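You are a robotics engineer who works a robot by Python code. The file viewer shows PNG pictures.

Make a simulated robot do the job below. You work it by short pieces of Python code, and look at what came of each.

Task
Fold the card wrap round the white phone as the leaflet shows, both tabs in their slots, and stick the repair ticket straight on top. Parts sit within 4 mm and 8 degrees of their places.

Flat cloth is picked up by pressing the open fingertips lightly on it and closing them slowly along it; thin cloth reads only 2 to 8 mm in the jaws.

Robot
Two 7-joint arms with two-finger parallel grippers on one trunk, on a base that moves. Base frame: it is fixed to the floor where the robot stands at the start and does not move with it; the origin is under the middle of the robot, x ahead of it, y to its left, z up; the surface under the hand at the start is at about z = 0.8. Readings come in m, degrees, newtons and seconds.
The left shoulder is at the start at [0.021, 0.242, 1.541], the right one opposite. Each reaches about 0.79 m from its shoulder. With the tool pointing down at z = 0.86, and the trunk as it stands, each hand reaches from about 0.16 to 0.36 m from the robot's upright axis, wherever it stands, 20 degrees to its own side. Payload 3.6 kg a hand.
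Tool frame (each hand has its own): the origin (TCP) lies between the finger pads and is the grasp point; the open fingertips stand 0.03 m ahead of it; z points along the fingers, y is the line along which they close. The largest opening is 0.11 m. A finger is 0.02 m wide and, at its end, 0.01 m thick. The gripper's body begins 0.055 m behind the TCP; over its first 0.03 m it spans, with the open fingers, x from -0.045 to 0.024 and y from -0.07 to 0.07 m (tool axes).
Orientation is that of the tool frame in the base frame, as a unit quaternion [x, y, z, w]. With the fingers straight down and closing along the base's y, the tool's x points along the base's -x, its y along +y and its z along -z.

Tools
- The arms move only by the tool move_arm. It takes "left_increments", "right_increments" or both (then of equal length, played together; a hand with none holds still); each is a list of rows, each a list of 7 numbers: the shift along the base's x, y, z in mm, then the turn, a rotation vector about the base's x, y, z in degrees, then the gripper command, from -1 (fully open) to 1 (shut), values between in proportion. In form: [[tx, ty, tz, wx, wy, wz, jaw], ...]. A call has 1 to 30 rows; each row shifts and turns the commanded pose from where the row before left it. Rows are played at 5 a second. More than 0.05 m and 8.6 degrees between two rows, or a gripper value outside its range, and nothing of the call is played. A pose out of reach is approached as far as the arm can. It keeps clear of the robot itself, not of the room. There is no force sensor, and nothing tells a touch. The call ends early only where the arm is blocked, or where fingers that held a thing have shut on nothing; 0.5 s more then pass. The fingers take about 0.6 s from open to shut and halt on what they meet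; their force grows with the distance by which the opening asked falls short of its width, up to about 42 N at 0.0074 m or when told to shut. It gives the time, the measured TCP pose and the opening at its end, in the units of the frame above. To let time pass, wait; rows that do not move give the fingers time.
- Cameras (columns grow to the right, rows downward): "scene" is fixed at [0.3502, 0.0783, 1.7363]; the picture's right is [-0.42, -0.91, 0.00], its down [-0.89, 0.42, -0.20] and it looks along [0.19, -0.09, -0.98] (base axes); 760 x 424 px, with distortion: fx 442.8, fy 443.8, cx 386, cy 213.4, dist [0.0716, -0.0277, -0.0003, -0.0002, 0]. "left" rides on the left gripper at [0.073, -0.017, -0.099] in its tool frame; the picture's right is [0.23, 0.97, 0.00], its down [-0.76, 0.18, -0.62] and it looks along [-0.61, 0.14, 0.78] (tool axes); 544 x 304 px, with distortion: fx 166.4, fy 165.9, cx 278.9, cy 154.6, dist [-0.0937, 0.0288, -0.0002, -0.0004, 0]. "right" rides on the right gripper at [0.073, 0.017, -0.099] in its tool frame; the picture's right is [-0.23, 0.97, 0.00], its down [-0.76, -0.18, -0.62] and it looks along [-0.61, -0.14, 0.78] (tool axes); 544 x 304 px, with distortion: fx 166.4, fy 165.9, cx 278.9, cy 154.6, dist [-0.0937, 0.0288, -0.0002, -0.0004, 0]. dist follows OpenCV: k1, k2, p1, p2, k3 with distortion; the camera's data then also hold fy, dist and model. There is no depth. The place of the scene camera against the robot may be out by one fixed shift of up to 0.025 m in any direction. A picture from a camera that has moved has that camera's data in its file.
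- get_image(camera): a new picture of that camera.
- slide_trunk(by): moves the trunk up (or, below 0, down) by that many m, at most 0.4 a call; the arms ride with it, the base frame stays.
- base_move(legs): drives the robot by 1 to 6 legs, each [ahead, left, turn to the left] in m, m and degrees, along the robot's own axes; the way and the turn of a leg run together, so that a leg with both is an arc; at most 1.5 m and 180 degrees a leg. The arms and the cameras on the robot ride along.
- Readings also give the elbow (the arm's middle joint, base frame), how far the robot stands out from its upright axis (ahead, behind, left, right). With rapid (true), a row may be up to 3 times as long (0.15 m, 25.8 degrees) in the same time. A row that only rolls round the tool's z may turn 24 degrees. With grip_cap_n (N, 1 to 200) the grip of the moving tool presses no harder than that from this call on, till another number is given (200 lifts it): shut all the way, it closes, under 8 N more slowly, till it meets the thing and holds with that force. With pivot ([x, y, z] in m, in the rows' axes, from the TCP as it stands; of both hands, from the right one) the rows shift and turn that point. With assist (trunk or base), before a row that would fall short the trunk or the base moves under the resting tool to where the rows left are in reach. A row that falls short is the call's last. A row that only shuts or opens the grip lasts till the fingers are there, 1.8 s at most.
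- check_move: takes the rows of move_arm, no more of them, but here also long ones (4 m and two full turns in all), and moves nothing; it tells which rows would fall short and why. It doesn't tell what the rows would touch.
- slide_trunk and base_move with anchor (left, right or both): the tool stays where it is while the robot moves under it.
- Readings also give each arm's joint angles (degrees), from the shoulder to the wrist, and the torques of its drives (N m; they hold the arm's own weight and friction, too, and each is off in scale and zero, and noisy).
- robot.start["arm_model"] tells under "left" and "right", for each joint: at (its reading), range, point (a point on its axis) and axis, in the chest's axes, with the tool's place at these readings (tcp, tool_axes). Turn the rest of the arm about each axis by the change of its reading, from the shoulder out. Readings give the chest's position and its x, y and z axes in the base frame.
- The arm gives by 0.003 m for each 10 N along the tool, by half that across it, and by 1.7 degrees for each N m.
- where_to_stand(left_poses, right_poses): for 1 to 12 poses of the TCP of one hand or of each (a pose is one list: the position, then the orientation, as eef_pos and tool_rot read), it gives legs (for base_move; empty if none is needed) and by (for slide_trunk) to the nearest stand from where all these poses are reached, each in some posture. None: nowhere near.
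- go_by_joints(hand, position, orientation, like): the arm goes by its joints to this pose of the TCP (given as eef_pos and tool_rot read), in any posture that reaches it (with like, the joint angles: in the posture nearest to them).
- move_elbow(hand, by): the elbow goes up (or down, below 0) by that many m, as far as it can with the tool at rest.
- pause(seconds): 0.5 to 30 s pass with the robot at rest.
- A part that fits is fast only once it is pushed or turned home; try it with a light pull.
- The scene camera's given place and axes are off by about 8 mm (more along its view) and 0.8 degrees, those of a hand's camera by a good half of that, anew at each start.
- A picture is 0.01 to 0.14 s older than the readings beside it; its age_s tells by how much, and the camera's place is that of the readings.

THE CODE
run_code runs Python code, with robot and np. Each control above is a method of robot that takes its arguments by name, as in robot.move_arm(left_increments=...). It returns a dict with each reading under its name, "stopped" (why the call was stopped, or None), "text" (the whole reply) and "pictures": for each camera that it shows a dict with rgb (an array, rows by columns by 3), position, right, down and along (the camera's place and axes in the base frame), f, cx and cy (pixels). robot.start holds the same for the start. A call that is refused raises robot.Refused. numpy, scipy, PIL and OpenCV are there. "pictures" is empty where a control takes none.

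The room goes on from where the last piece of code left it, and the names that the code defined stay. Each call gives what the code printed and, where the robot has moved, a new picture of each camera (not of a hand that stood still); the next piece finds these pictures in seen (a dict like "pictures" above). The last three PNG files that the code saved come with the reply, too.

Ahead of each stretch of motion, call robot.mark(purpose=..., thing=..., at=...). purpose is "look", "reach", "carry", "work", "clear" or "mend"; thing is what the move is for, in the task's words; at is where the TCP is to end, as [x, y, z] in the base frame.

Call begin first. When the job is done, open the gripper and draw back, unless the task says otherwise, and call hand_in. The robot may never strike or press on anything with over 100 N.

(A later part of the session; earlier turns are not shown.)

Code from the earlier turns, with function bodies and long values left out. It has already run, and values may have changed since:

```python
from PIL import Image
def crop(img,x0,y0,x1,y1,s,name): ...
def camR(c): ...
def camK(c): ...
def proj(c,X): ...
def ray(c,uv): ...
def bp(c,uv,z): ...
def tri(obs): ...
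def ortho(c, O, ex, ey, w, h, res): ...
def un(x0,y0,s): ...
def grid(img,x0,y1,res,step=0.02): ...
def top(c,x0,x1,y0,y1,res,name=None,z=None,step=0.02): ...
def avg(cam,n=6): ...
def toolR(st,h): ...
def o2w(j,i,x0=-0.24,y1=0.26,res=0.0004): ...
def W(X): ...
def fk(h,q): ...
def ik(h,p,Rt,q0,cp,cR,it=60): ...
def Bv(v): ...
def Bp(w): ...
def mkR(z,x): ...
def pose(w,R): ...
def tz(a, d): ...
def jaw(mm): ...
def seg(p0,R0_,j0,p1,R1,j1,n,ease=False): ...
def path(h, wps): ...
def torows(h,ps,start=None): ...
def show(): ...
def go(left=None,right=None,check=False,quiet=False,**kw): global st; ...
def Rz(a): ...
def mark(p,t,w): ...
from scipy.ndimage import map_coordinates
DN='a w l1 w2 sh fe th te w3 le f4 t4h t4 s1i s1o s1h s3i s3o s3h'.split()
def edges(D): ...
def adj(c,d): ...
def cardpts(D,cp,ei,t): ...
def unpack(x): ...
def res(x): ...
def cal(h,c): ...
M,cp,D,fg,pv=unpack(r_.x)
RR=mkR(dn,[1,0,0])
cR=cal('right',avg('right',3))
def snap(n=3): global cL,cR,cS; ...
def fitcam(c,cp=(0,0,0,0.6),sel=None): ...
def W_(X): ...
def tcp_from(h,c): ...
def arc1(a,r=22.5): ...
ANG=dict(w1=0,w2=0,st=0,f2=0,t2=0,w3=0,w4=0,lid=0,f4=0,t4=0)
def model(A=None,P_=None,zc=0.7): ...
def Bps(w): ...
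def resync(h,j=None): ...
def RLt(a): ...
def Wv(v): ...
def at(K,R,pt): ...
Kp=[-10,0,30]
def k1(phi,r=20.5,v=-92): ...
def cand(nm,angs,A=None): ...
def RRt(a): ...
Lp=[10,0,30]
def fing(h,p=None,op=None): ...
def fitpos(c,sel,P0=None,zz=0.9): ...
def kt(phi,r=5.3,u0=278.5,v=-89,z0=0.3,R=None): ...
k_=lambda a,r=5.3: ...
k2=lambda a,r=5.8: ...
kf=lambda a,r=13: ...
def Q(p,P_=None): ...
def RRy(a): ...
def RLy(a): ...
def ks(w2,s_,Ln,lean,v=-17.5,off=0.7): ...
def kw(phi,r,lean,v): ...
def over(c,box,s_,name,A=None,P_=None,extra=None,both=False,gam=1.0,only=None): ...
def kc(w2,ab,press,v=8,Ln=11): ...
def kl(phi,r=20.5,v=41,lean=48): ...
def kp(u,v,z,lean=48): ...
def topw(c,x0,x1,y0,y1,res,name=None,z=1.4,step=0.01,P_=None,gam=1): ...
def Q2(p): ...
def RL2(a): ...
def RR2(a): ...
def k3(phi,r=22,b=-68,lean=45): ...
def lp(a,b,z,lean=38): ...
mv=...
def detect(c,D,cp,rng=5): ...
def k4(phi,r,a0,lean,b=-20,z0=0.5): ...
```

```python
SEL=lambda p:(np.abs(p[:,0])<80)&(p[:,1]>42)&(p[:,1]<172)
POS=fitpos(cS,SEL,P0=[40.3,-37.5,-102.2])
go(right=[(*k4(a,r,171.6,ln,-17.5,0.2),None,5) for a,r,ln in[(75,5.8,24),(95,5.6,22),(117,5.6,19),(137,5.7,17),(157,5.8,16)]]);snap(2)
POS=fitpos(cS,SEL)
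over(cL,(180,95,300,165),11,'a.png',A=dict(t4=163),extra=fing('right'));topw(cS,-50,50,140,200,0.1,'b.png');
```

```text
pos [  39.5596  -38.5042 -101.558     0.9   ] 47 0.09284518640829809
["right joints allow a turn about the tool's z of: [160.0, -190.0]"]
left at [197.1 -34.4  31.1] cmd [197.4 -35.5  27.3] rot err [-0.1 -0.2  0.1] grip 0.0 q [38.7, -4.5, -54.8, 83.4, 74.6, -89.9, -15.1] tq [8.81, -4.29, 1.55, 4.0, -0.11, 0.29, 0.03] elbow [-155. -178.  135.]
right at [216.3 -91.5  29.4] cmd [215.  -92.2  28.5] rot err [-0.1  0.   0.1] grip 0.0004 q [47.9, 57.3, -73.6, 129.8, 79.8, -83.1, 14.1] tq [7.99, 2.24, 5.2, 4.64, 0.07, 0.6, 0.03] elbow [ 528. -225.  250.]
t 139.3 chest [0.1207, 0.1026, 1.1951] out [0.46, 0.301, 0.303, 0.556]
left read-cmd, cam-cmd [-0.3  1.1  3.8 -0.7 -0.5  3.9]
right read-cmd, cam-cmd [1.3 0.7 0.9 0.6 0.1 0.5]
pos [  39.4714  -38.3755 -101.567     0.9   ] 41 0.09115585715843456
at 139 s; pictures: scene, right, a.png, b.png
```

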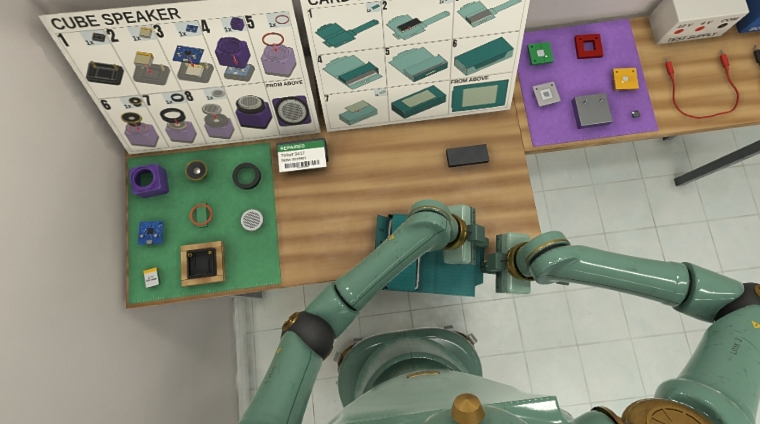

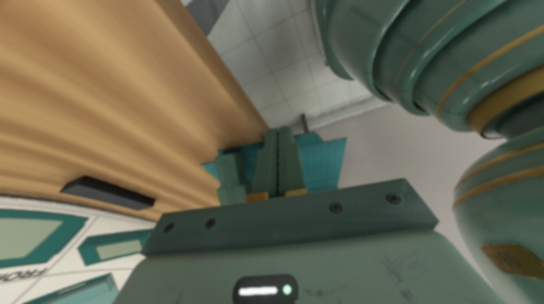

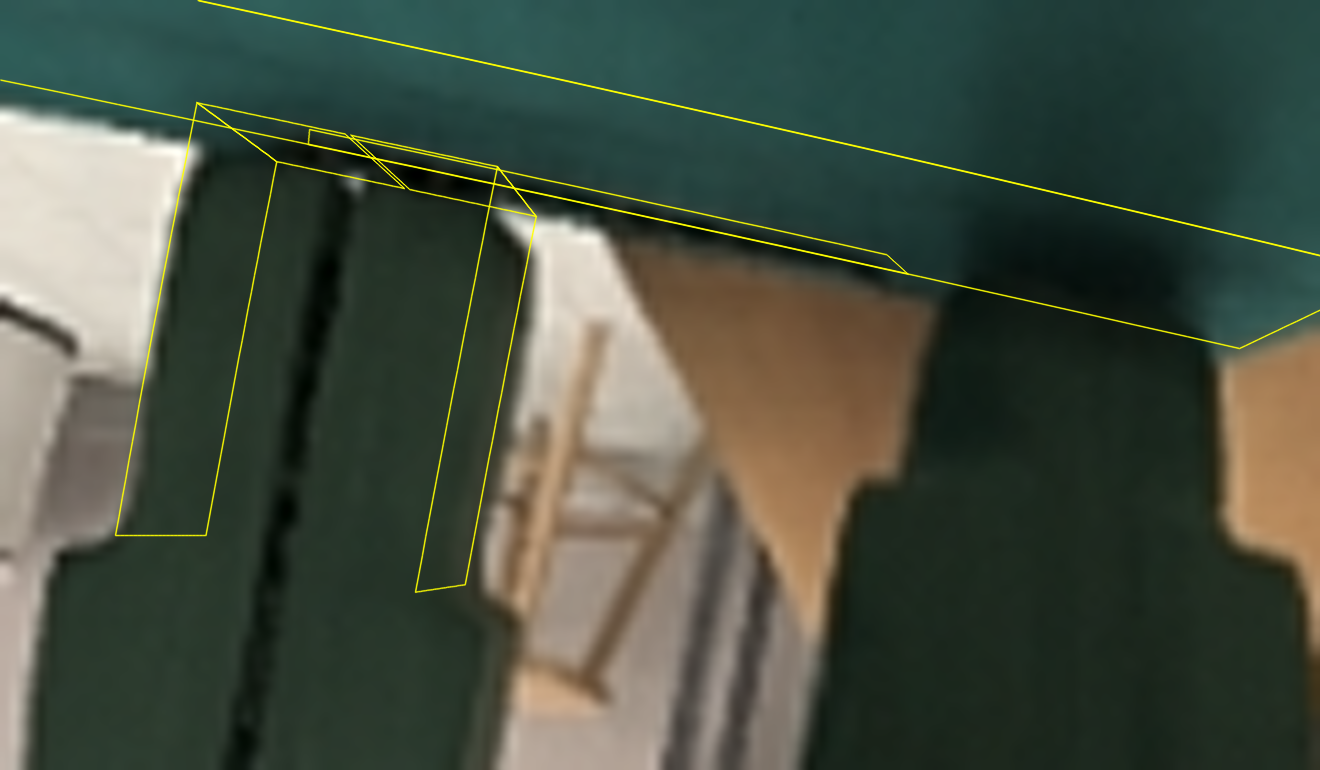

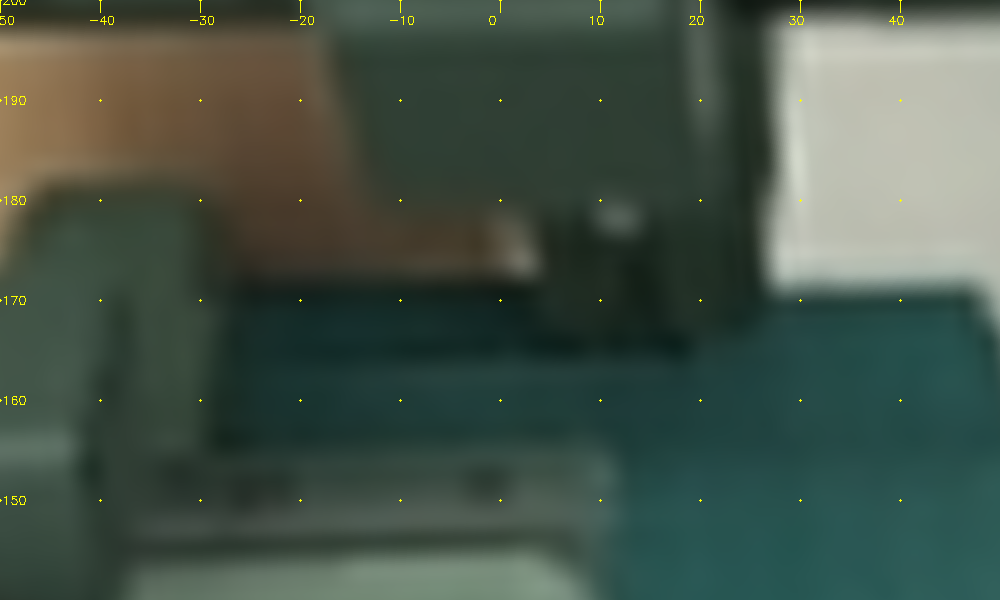

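```python
import inspect
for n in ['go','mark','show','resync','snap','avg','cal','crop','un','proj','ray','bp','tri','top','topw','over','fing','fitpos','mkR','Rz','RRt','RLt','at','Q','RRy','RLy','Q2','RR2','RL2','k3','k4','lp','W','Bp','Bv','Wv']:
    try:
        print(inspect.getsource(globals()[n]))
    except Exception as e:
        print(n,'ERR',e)
show()
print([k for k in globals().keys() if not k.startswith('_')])
```

```text
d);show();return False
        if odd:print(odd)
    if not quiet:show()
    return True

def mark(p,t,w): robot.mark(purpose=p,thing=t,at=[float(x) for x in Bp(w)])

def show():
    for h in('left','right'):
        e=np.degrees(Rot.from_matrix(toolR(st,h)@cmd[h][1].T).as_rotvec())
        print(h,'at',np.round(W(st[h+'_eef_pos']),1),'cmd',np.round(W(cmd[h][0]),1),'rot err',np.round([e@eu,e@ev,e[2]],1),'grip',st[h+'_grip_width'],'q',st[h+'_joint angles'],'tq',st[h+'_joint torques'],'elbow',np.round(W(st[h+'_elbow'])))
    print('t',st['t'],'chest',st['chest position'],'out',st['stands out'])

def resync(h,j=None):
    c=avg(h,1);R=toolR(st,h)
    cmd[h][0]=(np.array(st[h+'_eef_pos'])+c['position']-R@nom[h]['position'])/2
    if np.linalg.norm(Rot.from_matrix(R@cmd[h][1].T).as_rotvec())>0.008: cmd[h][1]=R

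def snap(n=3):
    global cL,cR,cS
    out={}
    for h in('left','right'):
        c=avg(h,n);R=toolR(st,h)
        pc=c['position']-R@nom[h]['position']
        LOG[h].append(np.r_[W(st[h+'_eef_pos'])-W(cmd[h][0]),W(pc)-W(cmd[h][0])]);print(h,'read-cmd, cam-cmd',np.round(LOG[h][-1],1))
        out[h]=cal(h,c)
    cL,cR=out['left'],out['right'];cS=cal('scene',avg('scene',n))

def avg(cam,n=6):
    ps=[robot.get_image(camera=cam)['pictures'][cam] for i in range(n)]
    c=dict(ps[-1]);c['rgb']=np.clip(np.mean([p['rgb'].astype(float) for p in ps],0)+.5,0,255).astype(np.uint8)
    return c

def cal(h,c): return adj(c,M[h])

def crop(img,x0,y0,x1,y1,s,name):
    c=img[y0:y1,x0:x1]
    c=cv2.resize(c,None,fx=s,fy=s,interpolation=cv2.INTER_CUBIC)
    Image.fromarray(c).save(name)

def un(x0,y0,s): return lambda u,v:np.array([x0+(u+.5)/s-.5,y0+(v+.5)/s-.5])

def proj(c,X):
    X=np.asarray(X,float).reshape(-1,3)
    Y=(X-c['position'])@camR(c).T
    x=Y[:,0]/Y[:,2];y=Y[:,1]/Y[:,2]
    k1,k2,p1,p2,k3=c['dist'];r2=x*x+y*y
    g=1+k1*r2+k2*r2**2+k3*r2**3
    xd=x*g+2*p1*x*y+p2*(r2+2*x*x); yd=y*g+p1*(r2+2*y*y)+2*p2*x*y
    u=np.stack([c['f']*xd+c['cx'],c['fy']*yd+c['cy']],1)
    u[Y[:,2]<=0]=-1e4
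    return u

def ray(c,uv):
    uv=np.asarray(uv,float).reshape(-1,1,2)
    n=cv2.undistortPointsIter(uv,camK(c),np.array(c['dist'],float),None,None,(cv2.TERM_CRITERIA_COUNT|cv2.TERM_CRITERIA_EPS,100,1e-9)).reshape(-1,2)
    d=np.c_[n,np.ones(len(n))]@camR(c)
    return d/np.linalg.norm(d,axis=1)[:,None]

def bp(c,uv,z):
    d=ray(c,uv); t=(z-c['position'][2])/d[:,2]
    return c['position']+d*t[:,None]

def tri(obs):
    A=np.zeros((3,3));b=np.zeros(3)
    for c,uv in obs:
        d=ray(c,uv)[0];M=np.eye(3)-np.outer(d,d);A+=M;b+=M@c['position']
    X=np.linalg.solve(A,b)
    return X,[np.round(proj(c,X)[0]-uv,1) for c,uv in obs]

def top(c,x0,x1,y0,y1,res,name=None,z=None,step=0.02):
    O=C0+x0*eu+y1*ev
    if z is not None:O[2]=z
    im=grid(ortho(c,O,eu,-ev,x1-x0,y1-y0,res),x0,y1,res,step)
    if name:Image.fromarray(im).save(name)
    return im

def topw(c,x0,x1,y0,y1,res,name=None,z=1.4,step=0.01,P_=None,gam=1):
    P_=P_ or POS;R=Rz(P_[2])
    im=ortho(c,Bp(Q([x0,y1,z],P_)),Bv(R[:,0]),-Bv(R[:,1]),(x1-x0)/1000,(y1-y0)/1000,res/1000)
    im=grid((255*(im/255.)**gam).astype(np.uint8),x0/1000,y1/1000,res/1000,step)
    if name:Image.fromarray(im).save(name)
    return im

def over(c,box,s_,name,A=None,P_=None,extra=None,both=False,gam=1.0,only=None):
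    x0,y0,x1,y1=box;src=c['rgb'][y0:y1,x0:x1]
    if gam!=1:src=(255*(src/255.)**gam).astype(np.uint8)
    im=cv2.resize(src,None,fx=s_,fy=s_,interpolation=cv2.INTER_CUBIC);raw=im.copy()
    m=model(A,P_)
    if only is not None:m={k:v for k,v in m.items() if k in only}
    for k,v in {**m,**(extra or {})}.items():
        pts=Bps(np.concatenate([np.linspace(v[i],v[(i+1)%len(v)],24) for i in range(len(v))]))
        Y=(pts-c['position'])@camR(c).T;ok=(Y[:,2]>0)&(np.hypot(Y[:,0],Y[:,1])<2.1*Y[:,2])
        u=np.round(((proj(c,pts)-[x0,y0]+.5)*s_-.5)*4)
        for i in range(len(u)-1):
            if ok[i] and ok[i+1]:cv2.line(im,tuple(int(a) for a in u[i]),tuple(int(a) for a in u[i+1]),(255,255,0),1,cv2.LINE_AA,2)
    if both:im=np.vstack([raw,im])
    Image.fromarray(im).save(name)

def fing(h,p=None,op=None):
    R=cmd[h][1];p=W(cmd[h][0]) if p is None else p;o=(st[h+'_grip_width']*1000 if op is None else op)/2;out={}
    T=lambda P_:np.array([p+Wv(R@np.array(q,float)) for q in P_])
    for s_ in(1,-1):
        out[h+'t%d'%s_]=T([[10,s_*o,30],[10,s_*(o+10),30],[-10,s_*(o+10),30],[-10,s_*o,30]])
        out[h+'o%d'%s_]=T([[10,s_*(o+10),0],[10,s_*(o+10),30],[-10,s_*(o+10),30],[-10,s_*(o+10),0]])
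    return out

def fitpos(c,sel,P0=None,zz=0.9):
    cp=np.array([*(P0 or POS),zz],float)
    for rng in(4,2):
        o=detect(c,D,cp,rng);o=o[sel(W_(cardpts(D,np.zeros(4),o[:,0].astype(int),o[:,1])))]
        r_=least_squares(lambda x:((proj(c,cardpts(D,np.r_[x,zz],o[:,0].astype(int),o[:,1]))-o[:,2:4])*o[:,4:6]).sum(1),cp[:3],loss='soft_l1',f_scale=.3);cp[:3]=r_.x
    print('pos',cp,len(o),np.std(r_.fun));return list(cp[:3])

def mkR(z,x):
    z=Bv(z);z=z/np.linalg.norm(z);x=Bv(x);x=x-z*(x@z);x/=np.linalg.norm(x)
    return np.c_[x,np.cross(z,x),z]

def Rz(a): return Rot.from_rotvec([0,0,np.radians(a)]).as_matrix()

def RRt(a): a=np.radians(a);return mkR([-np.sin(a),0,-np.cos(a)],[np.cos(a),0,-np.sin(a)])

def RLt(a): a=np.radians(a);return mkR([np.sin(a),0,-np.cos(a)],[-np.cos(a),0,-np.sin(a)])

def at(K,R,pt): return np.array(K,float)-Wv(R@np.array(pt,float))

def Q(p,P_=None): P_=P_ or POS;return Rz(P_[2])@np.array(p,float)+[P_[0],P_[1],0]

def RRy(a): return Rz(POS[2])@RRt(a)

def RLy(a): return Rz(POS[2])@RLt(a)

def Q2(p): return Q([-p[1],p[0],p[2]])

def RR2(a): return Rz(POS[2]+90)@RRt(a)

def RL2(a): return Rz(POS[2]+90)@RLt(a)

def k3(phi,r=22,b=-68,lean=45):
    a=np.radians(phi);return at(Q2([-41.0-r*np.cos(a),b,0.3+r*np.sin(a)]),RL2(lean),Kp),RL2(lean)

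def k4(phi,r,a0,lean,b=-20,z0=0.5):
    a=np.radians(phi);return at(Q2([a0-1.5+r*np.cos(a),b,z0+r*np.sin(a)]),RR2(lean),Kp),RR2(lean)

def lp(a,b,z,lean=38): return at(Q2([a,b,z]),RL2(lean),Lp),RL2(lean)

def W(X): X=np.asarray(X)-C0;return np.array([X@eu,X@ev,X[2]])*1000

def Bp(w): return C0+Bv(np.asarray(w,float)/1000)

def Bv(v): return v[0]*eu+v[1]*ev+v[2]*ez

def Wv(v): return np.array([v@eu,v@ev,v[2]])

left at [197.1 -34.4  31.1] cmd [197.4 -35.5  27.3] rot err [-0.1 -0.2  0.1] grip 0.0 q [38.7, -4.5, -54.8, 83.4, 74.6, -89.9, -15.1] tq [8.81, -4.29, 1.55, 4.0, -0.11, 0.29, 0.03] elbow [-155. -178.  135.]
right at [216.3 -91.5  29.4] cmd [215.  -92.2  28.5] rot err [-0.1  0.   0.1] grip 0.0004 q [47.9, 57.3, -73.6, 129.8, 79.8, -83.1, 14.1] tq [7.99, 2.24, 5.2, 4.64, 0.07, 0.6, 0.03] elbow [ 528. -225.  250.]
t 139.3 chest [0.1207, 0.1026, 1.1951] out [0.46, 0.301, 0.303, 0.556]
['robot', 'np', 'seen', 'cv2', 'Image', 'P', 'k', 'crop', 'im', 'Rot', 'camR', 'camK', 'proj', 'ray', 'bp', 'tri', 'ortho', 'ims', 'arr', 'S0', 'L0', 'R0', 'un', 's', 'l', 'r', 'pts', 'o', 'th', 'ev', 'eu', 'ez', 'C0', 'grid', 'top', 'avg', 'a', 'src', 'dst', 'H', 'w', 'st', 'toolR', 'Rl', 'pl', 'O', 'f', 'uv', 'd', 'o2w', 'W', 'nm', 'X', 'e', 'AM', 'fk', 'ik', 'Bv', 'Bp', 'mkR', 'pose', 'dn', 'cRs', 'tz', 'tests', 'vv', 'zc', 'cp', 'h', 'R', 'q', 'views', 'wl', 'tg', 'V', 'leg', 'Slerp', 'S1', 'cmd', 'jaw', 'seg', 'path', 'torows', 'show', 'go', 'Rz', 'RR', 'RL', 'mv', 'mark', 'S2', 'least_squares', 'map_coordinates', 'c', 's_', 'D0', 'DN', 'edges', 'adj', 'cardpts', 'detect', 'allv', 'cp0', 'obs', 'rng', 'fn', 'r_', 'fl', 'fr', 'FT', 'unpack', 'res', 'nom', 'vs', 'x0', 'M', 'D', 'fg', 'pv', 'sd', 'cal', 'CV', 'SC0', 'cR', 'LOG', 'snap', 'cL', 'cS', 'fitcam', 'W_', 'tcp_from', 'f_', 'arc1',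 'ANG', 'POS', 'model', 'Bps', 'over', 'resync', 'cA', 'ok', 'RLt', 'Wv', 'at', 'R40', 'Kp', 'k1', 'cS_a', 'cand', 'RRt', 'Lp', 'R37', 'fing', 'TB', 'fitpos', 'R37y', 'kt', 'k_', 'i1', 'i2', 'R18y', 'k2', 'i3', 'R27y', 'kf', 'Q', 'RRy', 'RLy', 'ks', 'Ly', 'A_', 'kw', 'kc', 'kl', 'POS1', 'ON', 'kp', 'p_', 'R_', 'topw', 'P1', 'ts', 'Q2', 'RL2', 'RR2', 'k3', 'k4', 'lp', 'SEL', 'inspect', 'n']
at 139 s; pictures: none, as the robot has not moved
```

```python
print(D,DN,ANG,POS)
snap(3)
Image.fromarray(cS['rgb']).resize((1520,848),Image.BICUBIC).save('s.png')
Image.fromarray(cL['rgb']).resize((1632,912),Image.BICUBIC).save('l.png')
Image.fromarray(cR['rgb']).resize((1632,912),Image.BICUBIC).save('r.png')
```

```text
[ 77.6353  37.6906 104.2195 106.      27.6945 278.9449  14.9441 286.3635  68.8759 155.1991 171.6266  20.7838 179.169   86.7341  92.2981  16.0877  49.7353
  55.6437  24.1688] ['a', 'w', 'l1', 'w2', 'sh', 'fe', 'th', 'te', 'w3', 'le', 'f4', 't4h', 't4', 's1i', 's1o', 's1h', 's3i', 's3o', 's3h'] {'w1': 90, 'w2': 90, 'st': 90, 'f2': 90, 't2': 80, 'w3': 47, 'w4': 0, 'lid': 0, 'f4': 0, 't4': 0} [np.float64(39.47136572732219), np.float64(-38.375483368541126), np.float64(-101.56695902010446)]
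left read-cmd, cam-cmd [-0.3  1.1  3.8 -0.7 -0.5  3.9]
right read-cmd, cam-cmd [1.3 0.7 0.9 0.6 0.1 0.5]
at 139 s; pictures: s.png, l.png, r.png
```

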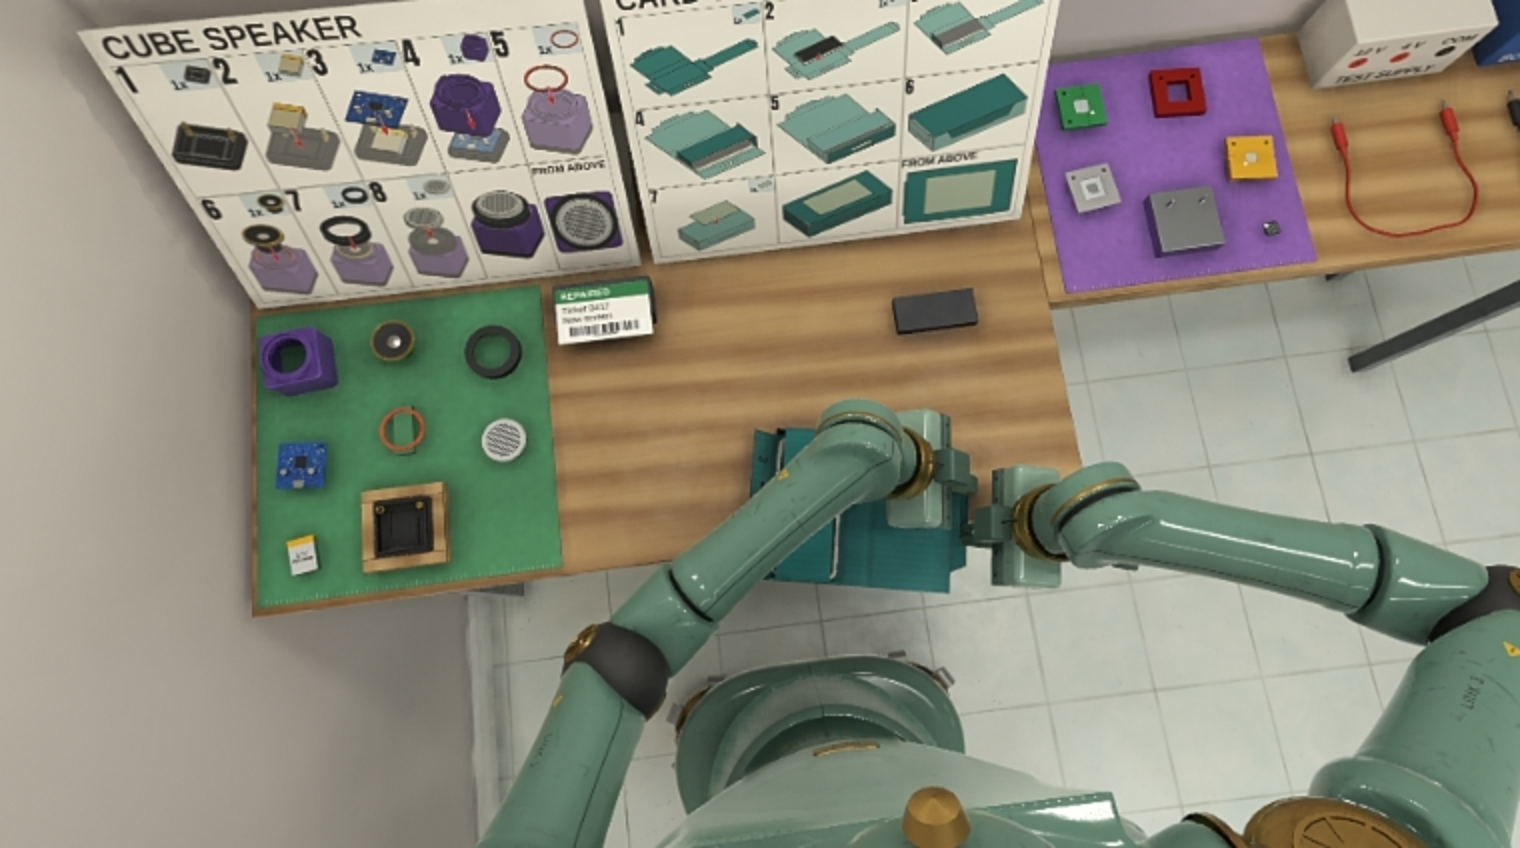

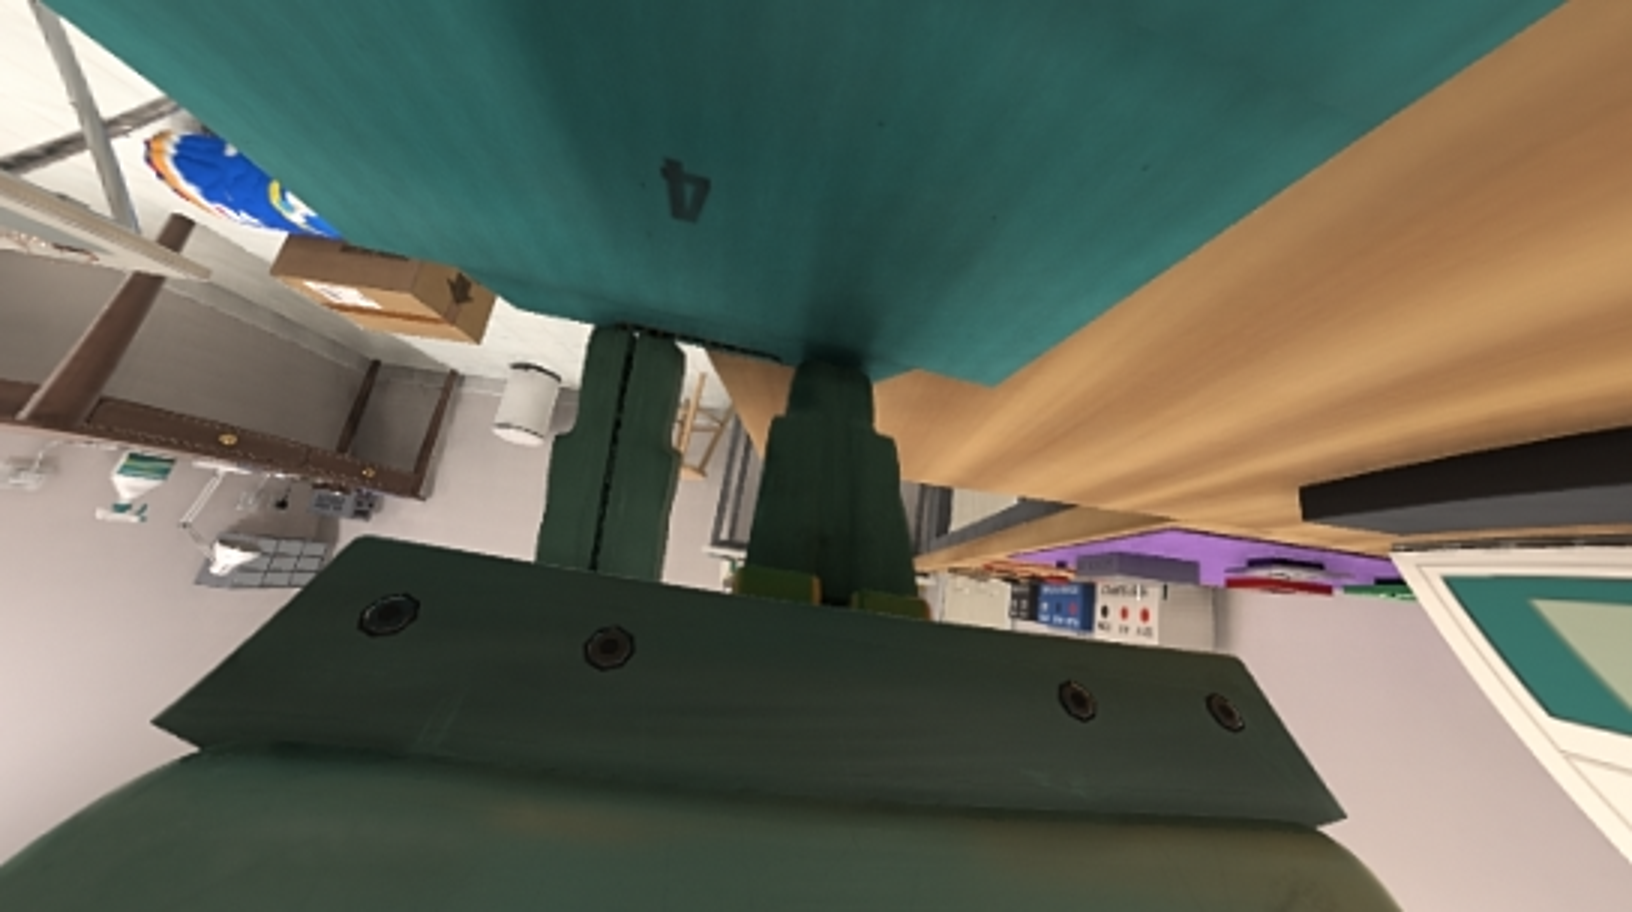

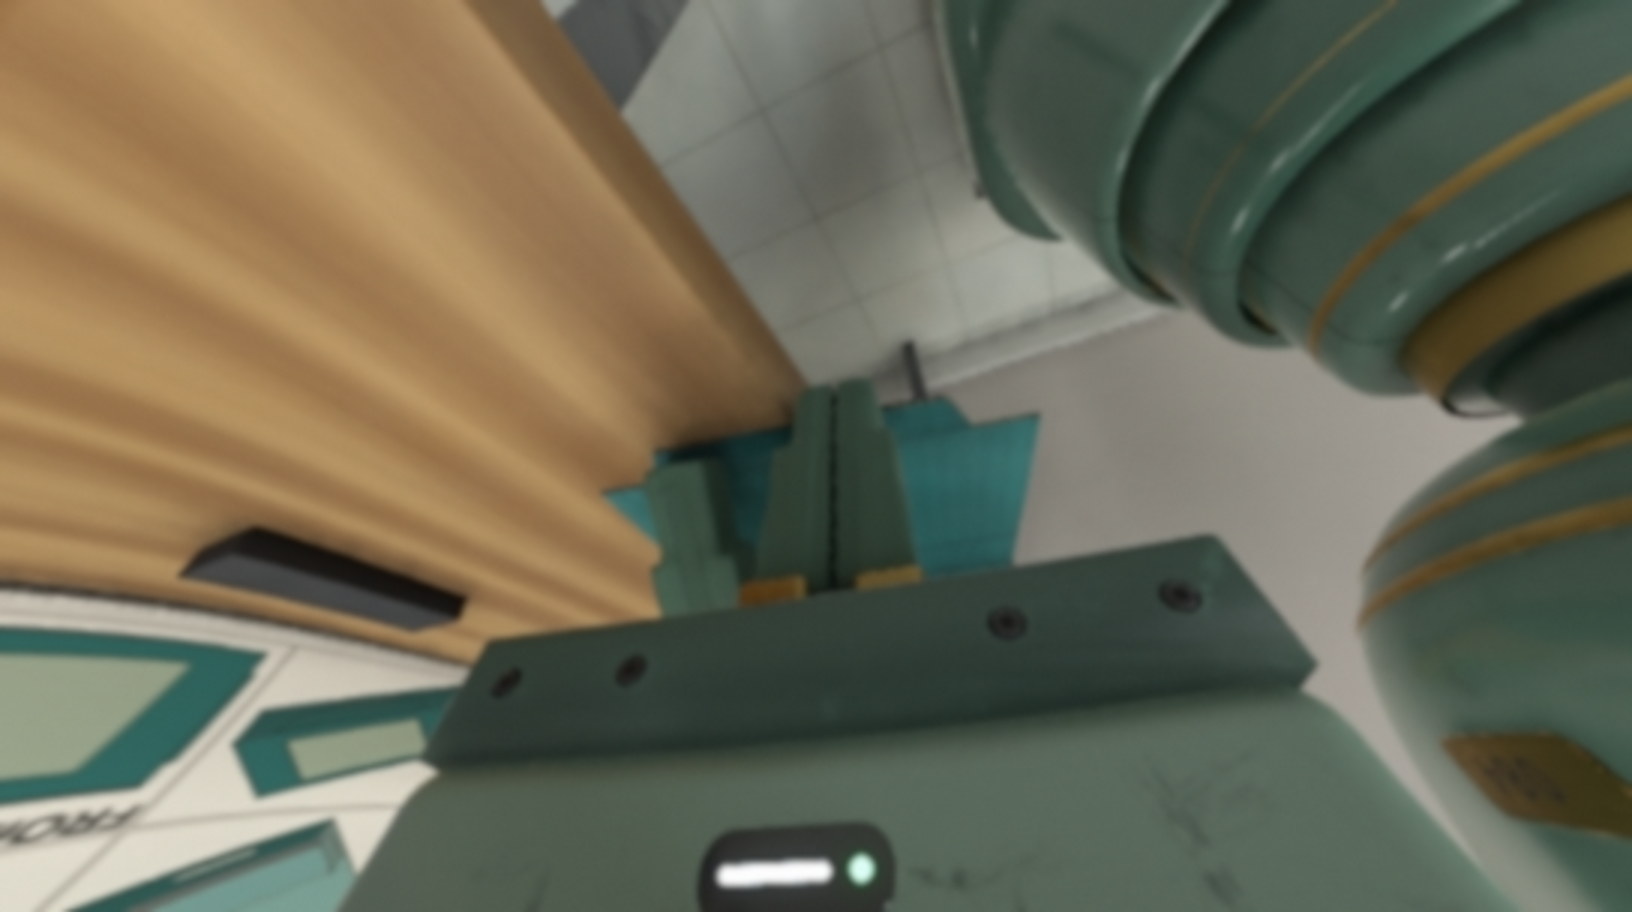

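```python
def kk(a,z,lean,b=-20): return at(Q2([a-1.0,b,z]),RR2(lean),Kp),RR2(lean)
rt=[(*k4(120,6.5,171.6,16,-17.5),None,6),(*kk(175,7,20,-18),None,8),(*kk(178,2.5,28,-19),None,8),(*kk(177,-3,36,-20),None,8),(*kk(171.5,-5,44,-20),None,8)]
lf=[(None,None,None,5),(None,None,None,5),(*lp(161,35,8,37),None,12),(*lp(135,27,14,33),30,30),(*lp(111,18,9,30),30,30),(*lp(110,18,3,30),30,8),(*lp(110,18,-2,30),30,3)]
go(left=lf,right=rt,check=True)
mark('reach','end flap of the card wrap lid',rt[-1][0])
go(left=lf,right=rt)
snap(3)
ANG['t4']=85
P1=fitpos(cS,SEL)
over(cL,(130,40,370,180),6,'l.png',extra=fing('right'),both=True,gam=.6)
over(cR,(170,90,370,210),6,'r.png',extra=fing('right'),both=True,gam=.7)
over(cS,(360,190,560,310),6,'s.png')
```

```text
8 every row is in reach
["left joints allow a turn about the tool's z of: [160.0, -170.0]", "right joints allow a turn about the tool's z of: [210.0, -130.0]"]
left at [143.5 -41.8  32. ] cmd [144.6 -41.5  29. ] rot err [0.1 0.  0.1] grip 0.0299 q [39.6, 2.0, -56.5, 92.5, 78.5, -101.1, -6.8] tq [9.27, -2.52, 2.37, 3.56, -0.37, 0.15, 0.02] elbow [-192. -168.  135.]
right at [231.4 -97.2   9.7] cmd [230.  -97.8   9.6] rot err [-0.   0.1 -0.1] grip 0.0004 q [32.9, 69.5, -69.1, 121.4, 90.5, -34.4, -37.1] tq [6.54, 7.37, 5.37, 5.25, 0.34, 0.52, -0.04] elbow [ 562. -290.  277.]
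t 141.4 chest [0.1206, 0.1024, 1.1952] out [0.452, 0.301, 0.309, 0.595]
left read-cmd, cam-cmd [-1.1 -0.3  3.  -0.8 -1.8  3.3]
right read-cmd, cam-cmd [ 1.4  0.6  0.1 -0.2 -0.3 -0.1]
pos [  39.6572  -38.1805 -101.6267    0.9   ] 74 0.10901086306377043
at 141 s; pictures: scene, right, left, l.png, r.png, s.png
```

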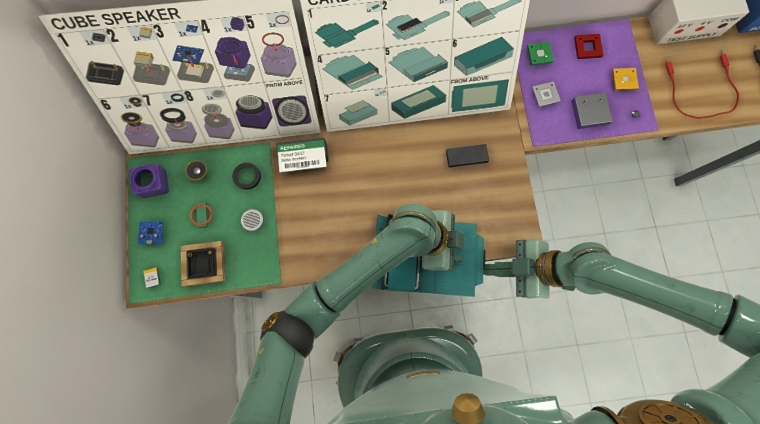

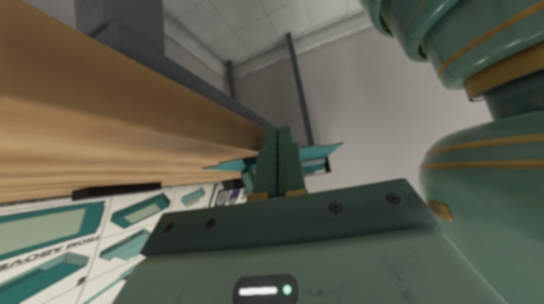

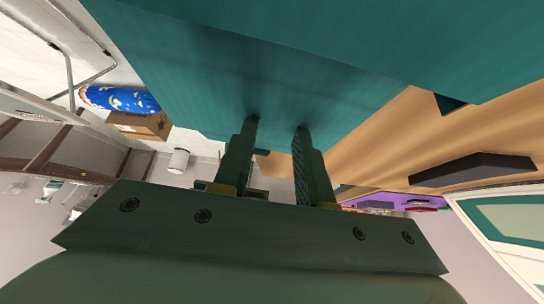

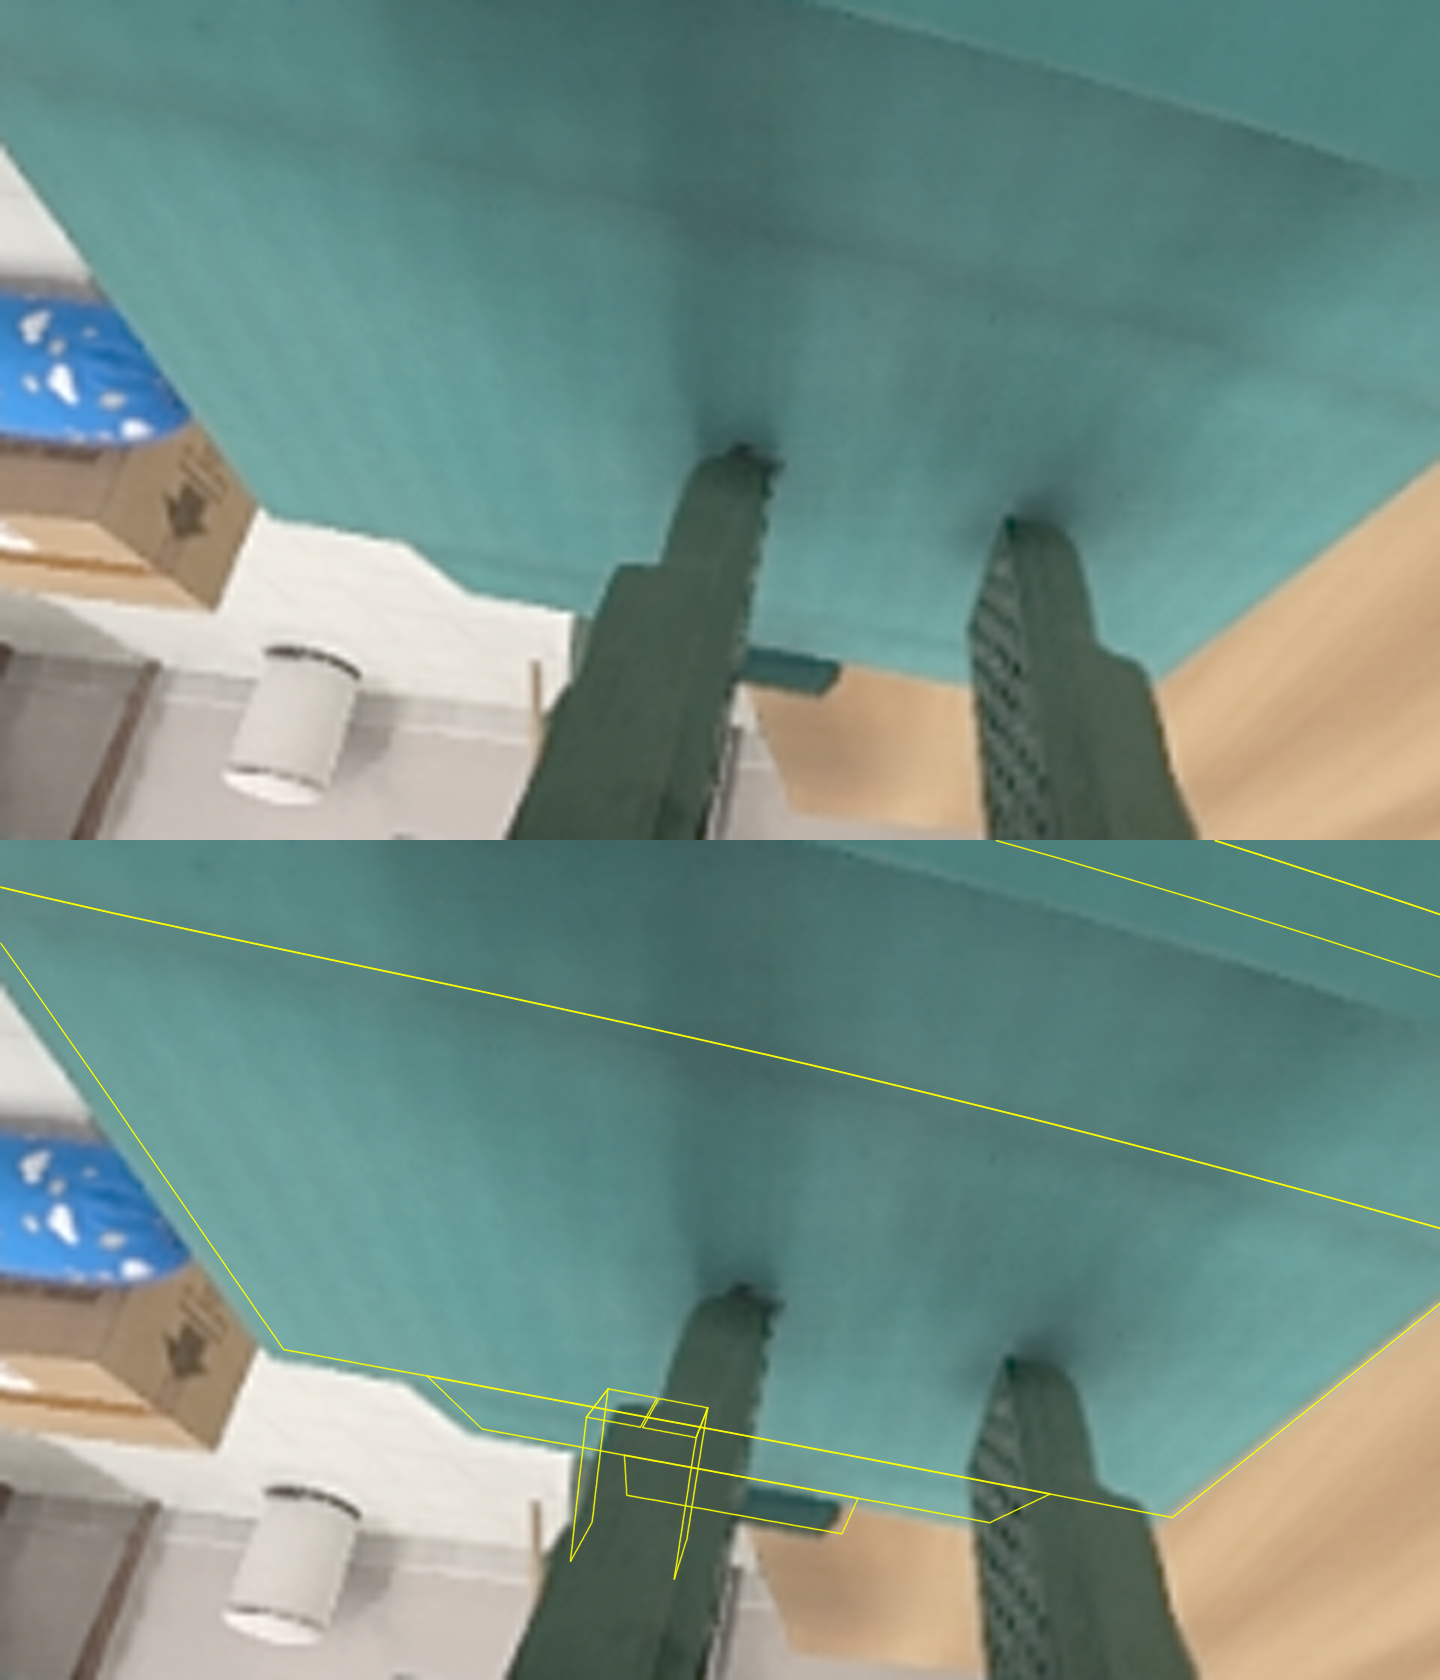

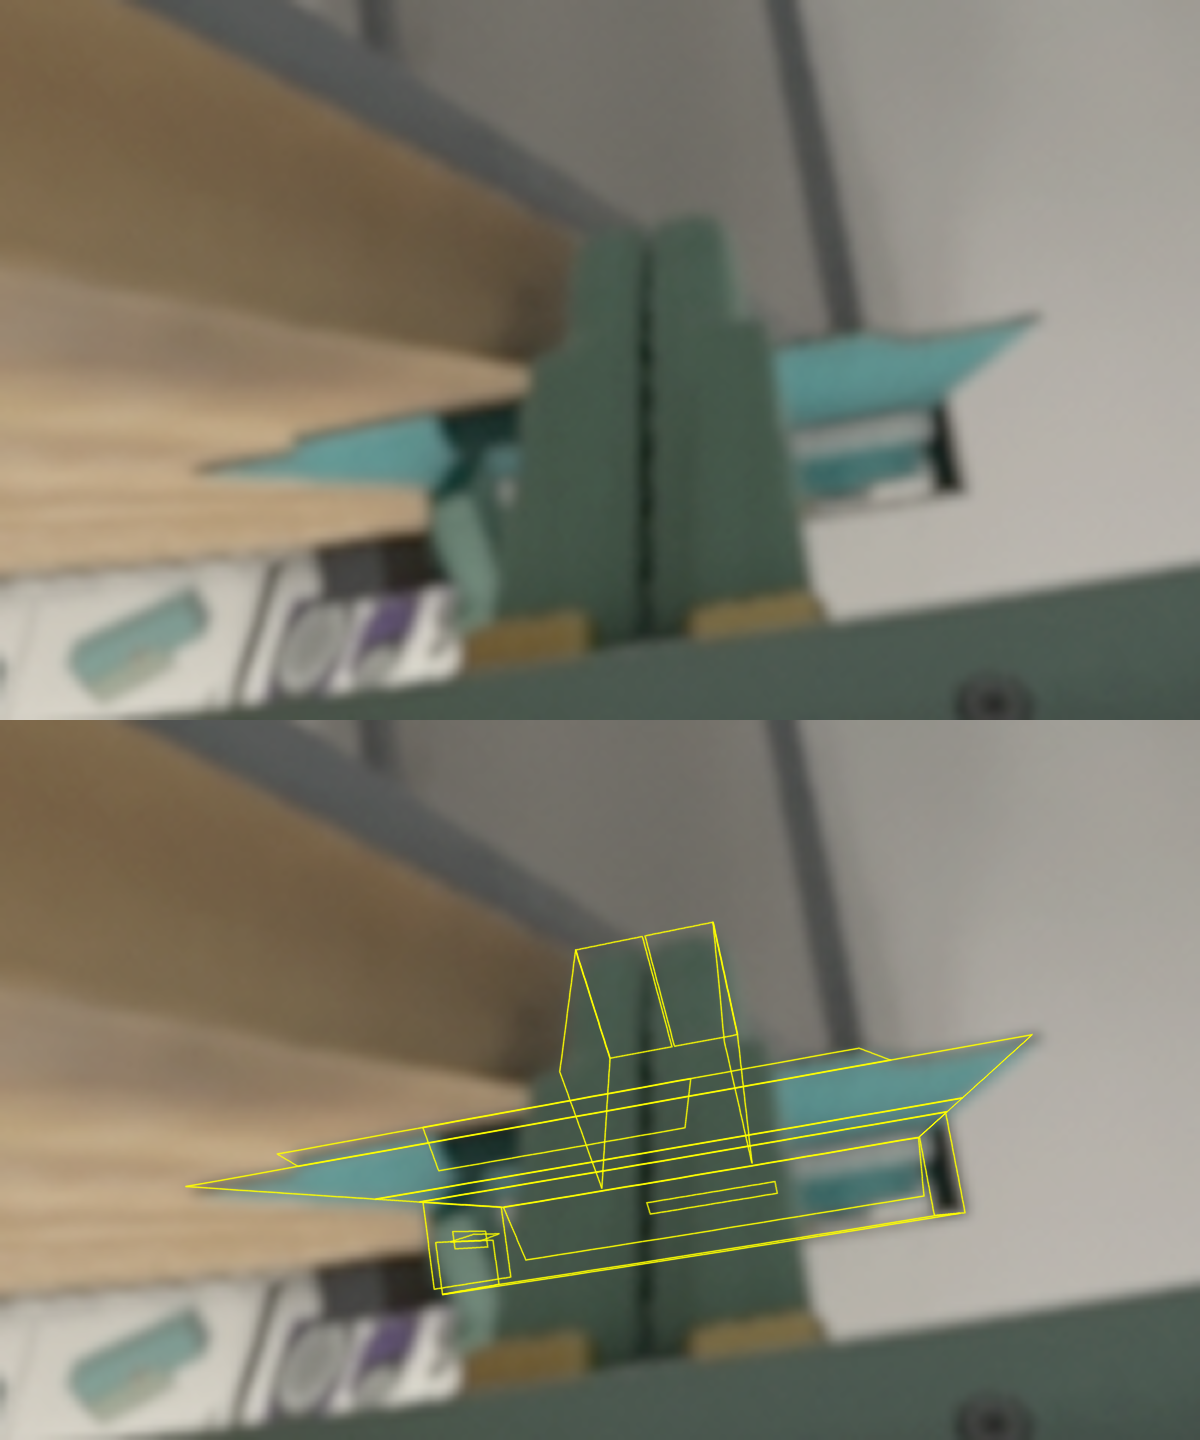

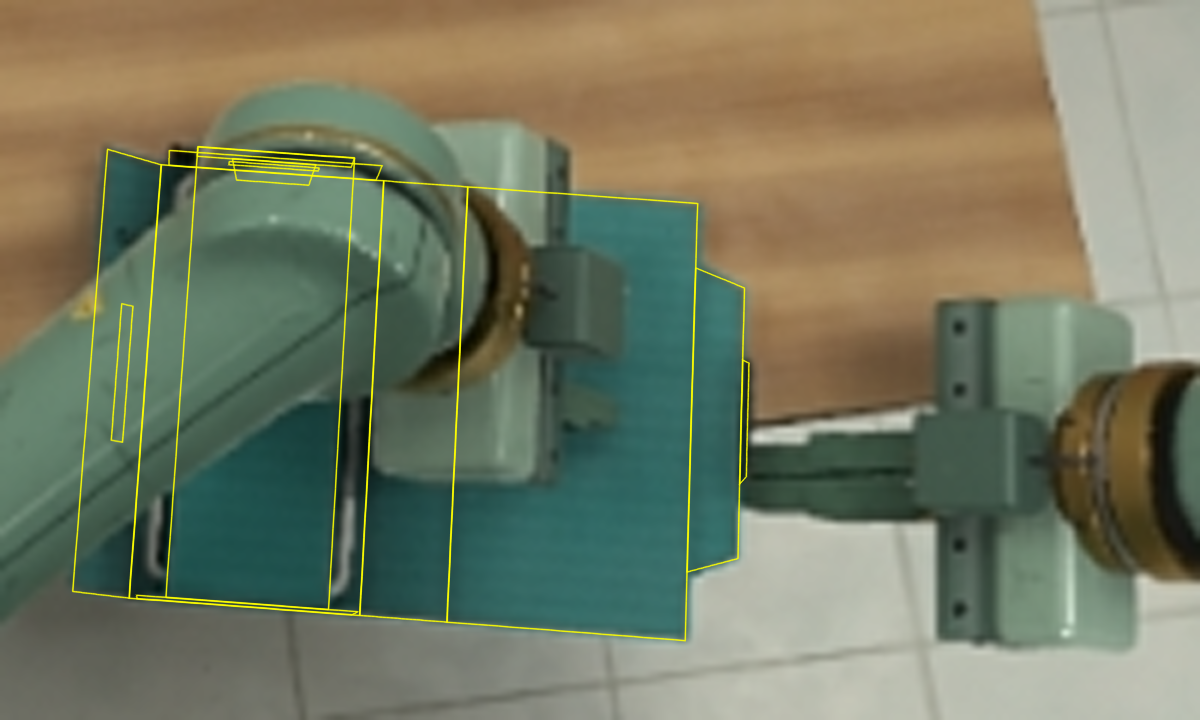

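```python
POS=P1
def kf4(phi,lean,r=13,s=5.3,a0=154.3):
    p=np.radians(phi);e=np.array([np.cos(p),np.sin(p)]);n=np.array([np.sin(p),-np.cos(p)]);l=np.radians(lean)
    K=np.array([a0,0.7])+0.7*n+((r+s)*e-s*np.array([np.sin(l),np.cos(l)]) if phi<90-lean else r*e)
    return kk(K[0],K[1],lean)
rt=[(*kf4(p,l,12.7),None,6) for p,l in[(0,45),(9,44.5),(20,43.5),(33,42),(48,40),(63,38),(78,36),(93,33),(108,30),(122,27),(135,24)]]
mark('work','end flap of the card wrap lid',rt[-1][0])
go(right=rt)
snap(3)
P1=fitpos(cS,SEL)
over(cL,(130,40,370,180),6,'l.png',A={'f4':135},extra=fing('right'),both=True,gam=.6,only=['lid','f4','t4'])
over(cR,(170,90,370,210),6,'r.png',A={'f4':135},extra=fing('right'),both=True,gam=.7,only=['lid','f4','t4'])
over(cS,(420,210,520,310),8,'s.png',A={'f4':135},both=True,only=['lid','f4','t4'])
```

```text
["right joints allow a turn about the tool's z of: [160.0, -180.0]"]
left at [143.2 -41.6  32. ] cmd [144.6 -41.5  29. ] rot err [-0.  -0.2  0.1] grip 0.0299 q [39.7, 2.0, -56.4, 92.4, 78.7, -101.2, -7.0] tq [9.17, -2.98, 2.45, 4.05, -0.24, 0.26, 0.11] elbow [-192. -168.  135.]
right at [200.  -91.7  34.1] cmd [198.4 -91.3  33.5] rot err [ 0.  -0.1 -0.1] grip 0.0004 q [44.8, 58.7, -71.6, 130.3, 76.7, -72.8, 8.8] tq [8.57, 1.99, 5.47, 5.42, 0.14, 0.71, -0.01] elbow [ 533. -234.  248.]
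t 144.0 chest [0.1207, 0.1024, 1.1951] out [0.453, 0.301, 0.309, 0.562]
left read-cmd, cam-cmd [-1.4 -0.1  3.  -1.3 -0.3  2.3]
right read-cmd, cam-cmd [ 1.7 -0.5  0.6  0.9  0.3  0.7]
pos [  39.3066  -37.6704 -101.837     0.9   ] 57 0.10436482351833867
at 144 s; pictures: scene, right, l.png, r.png, s.png
```

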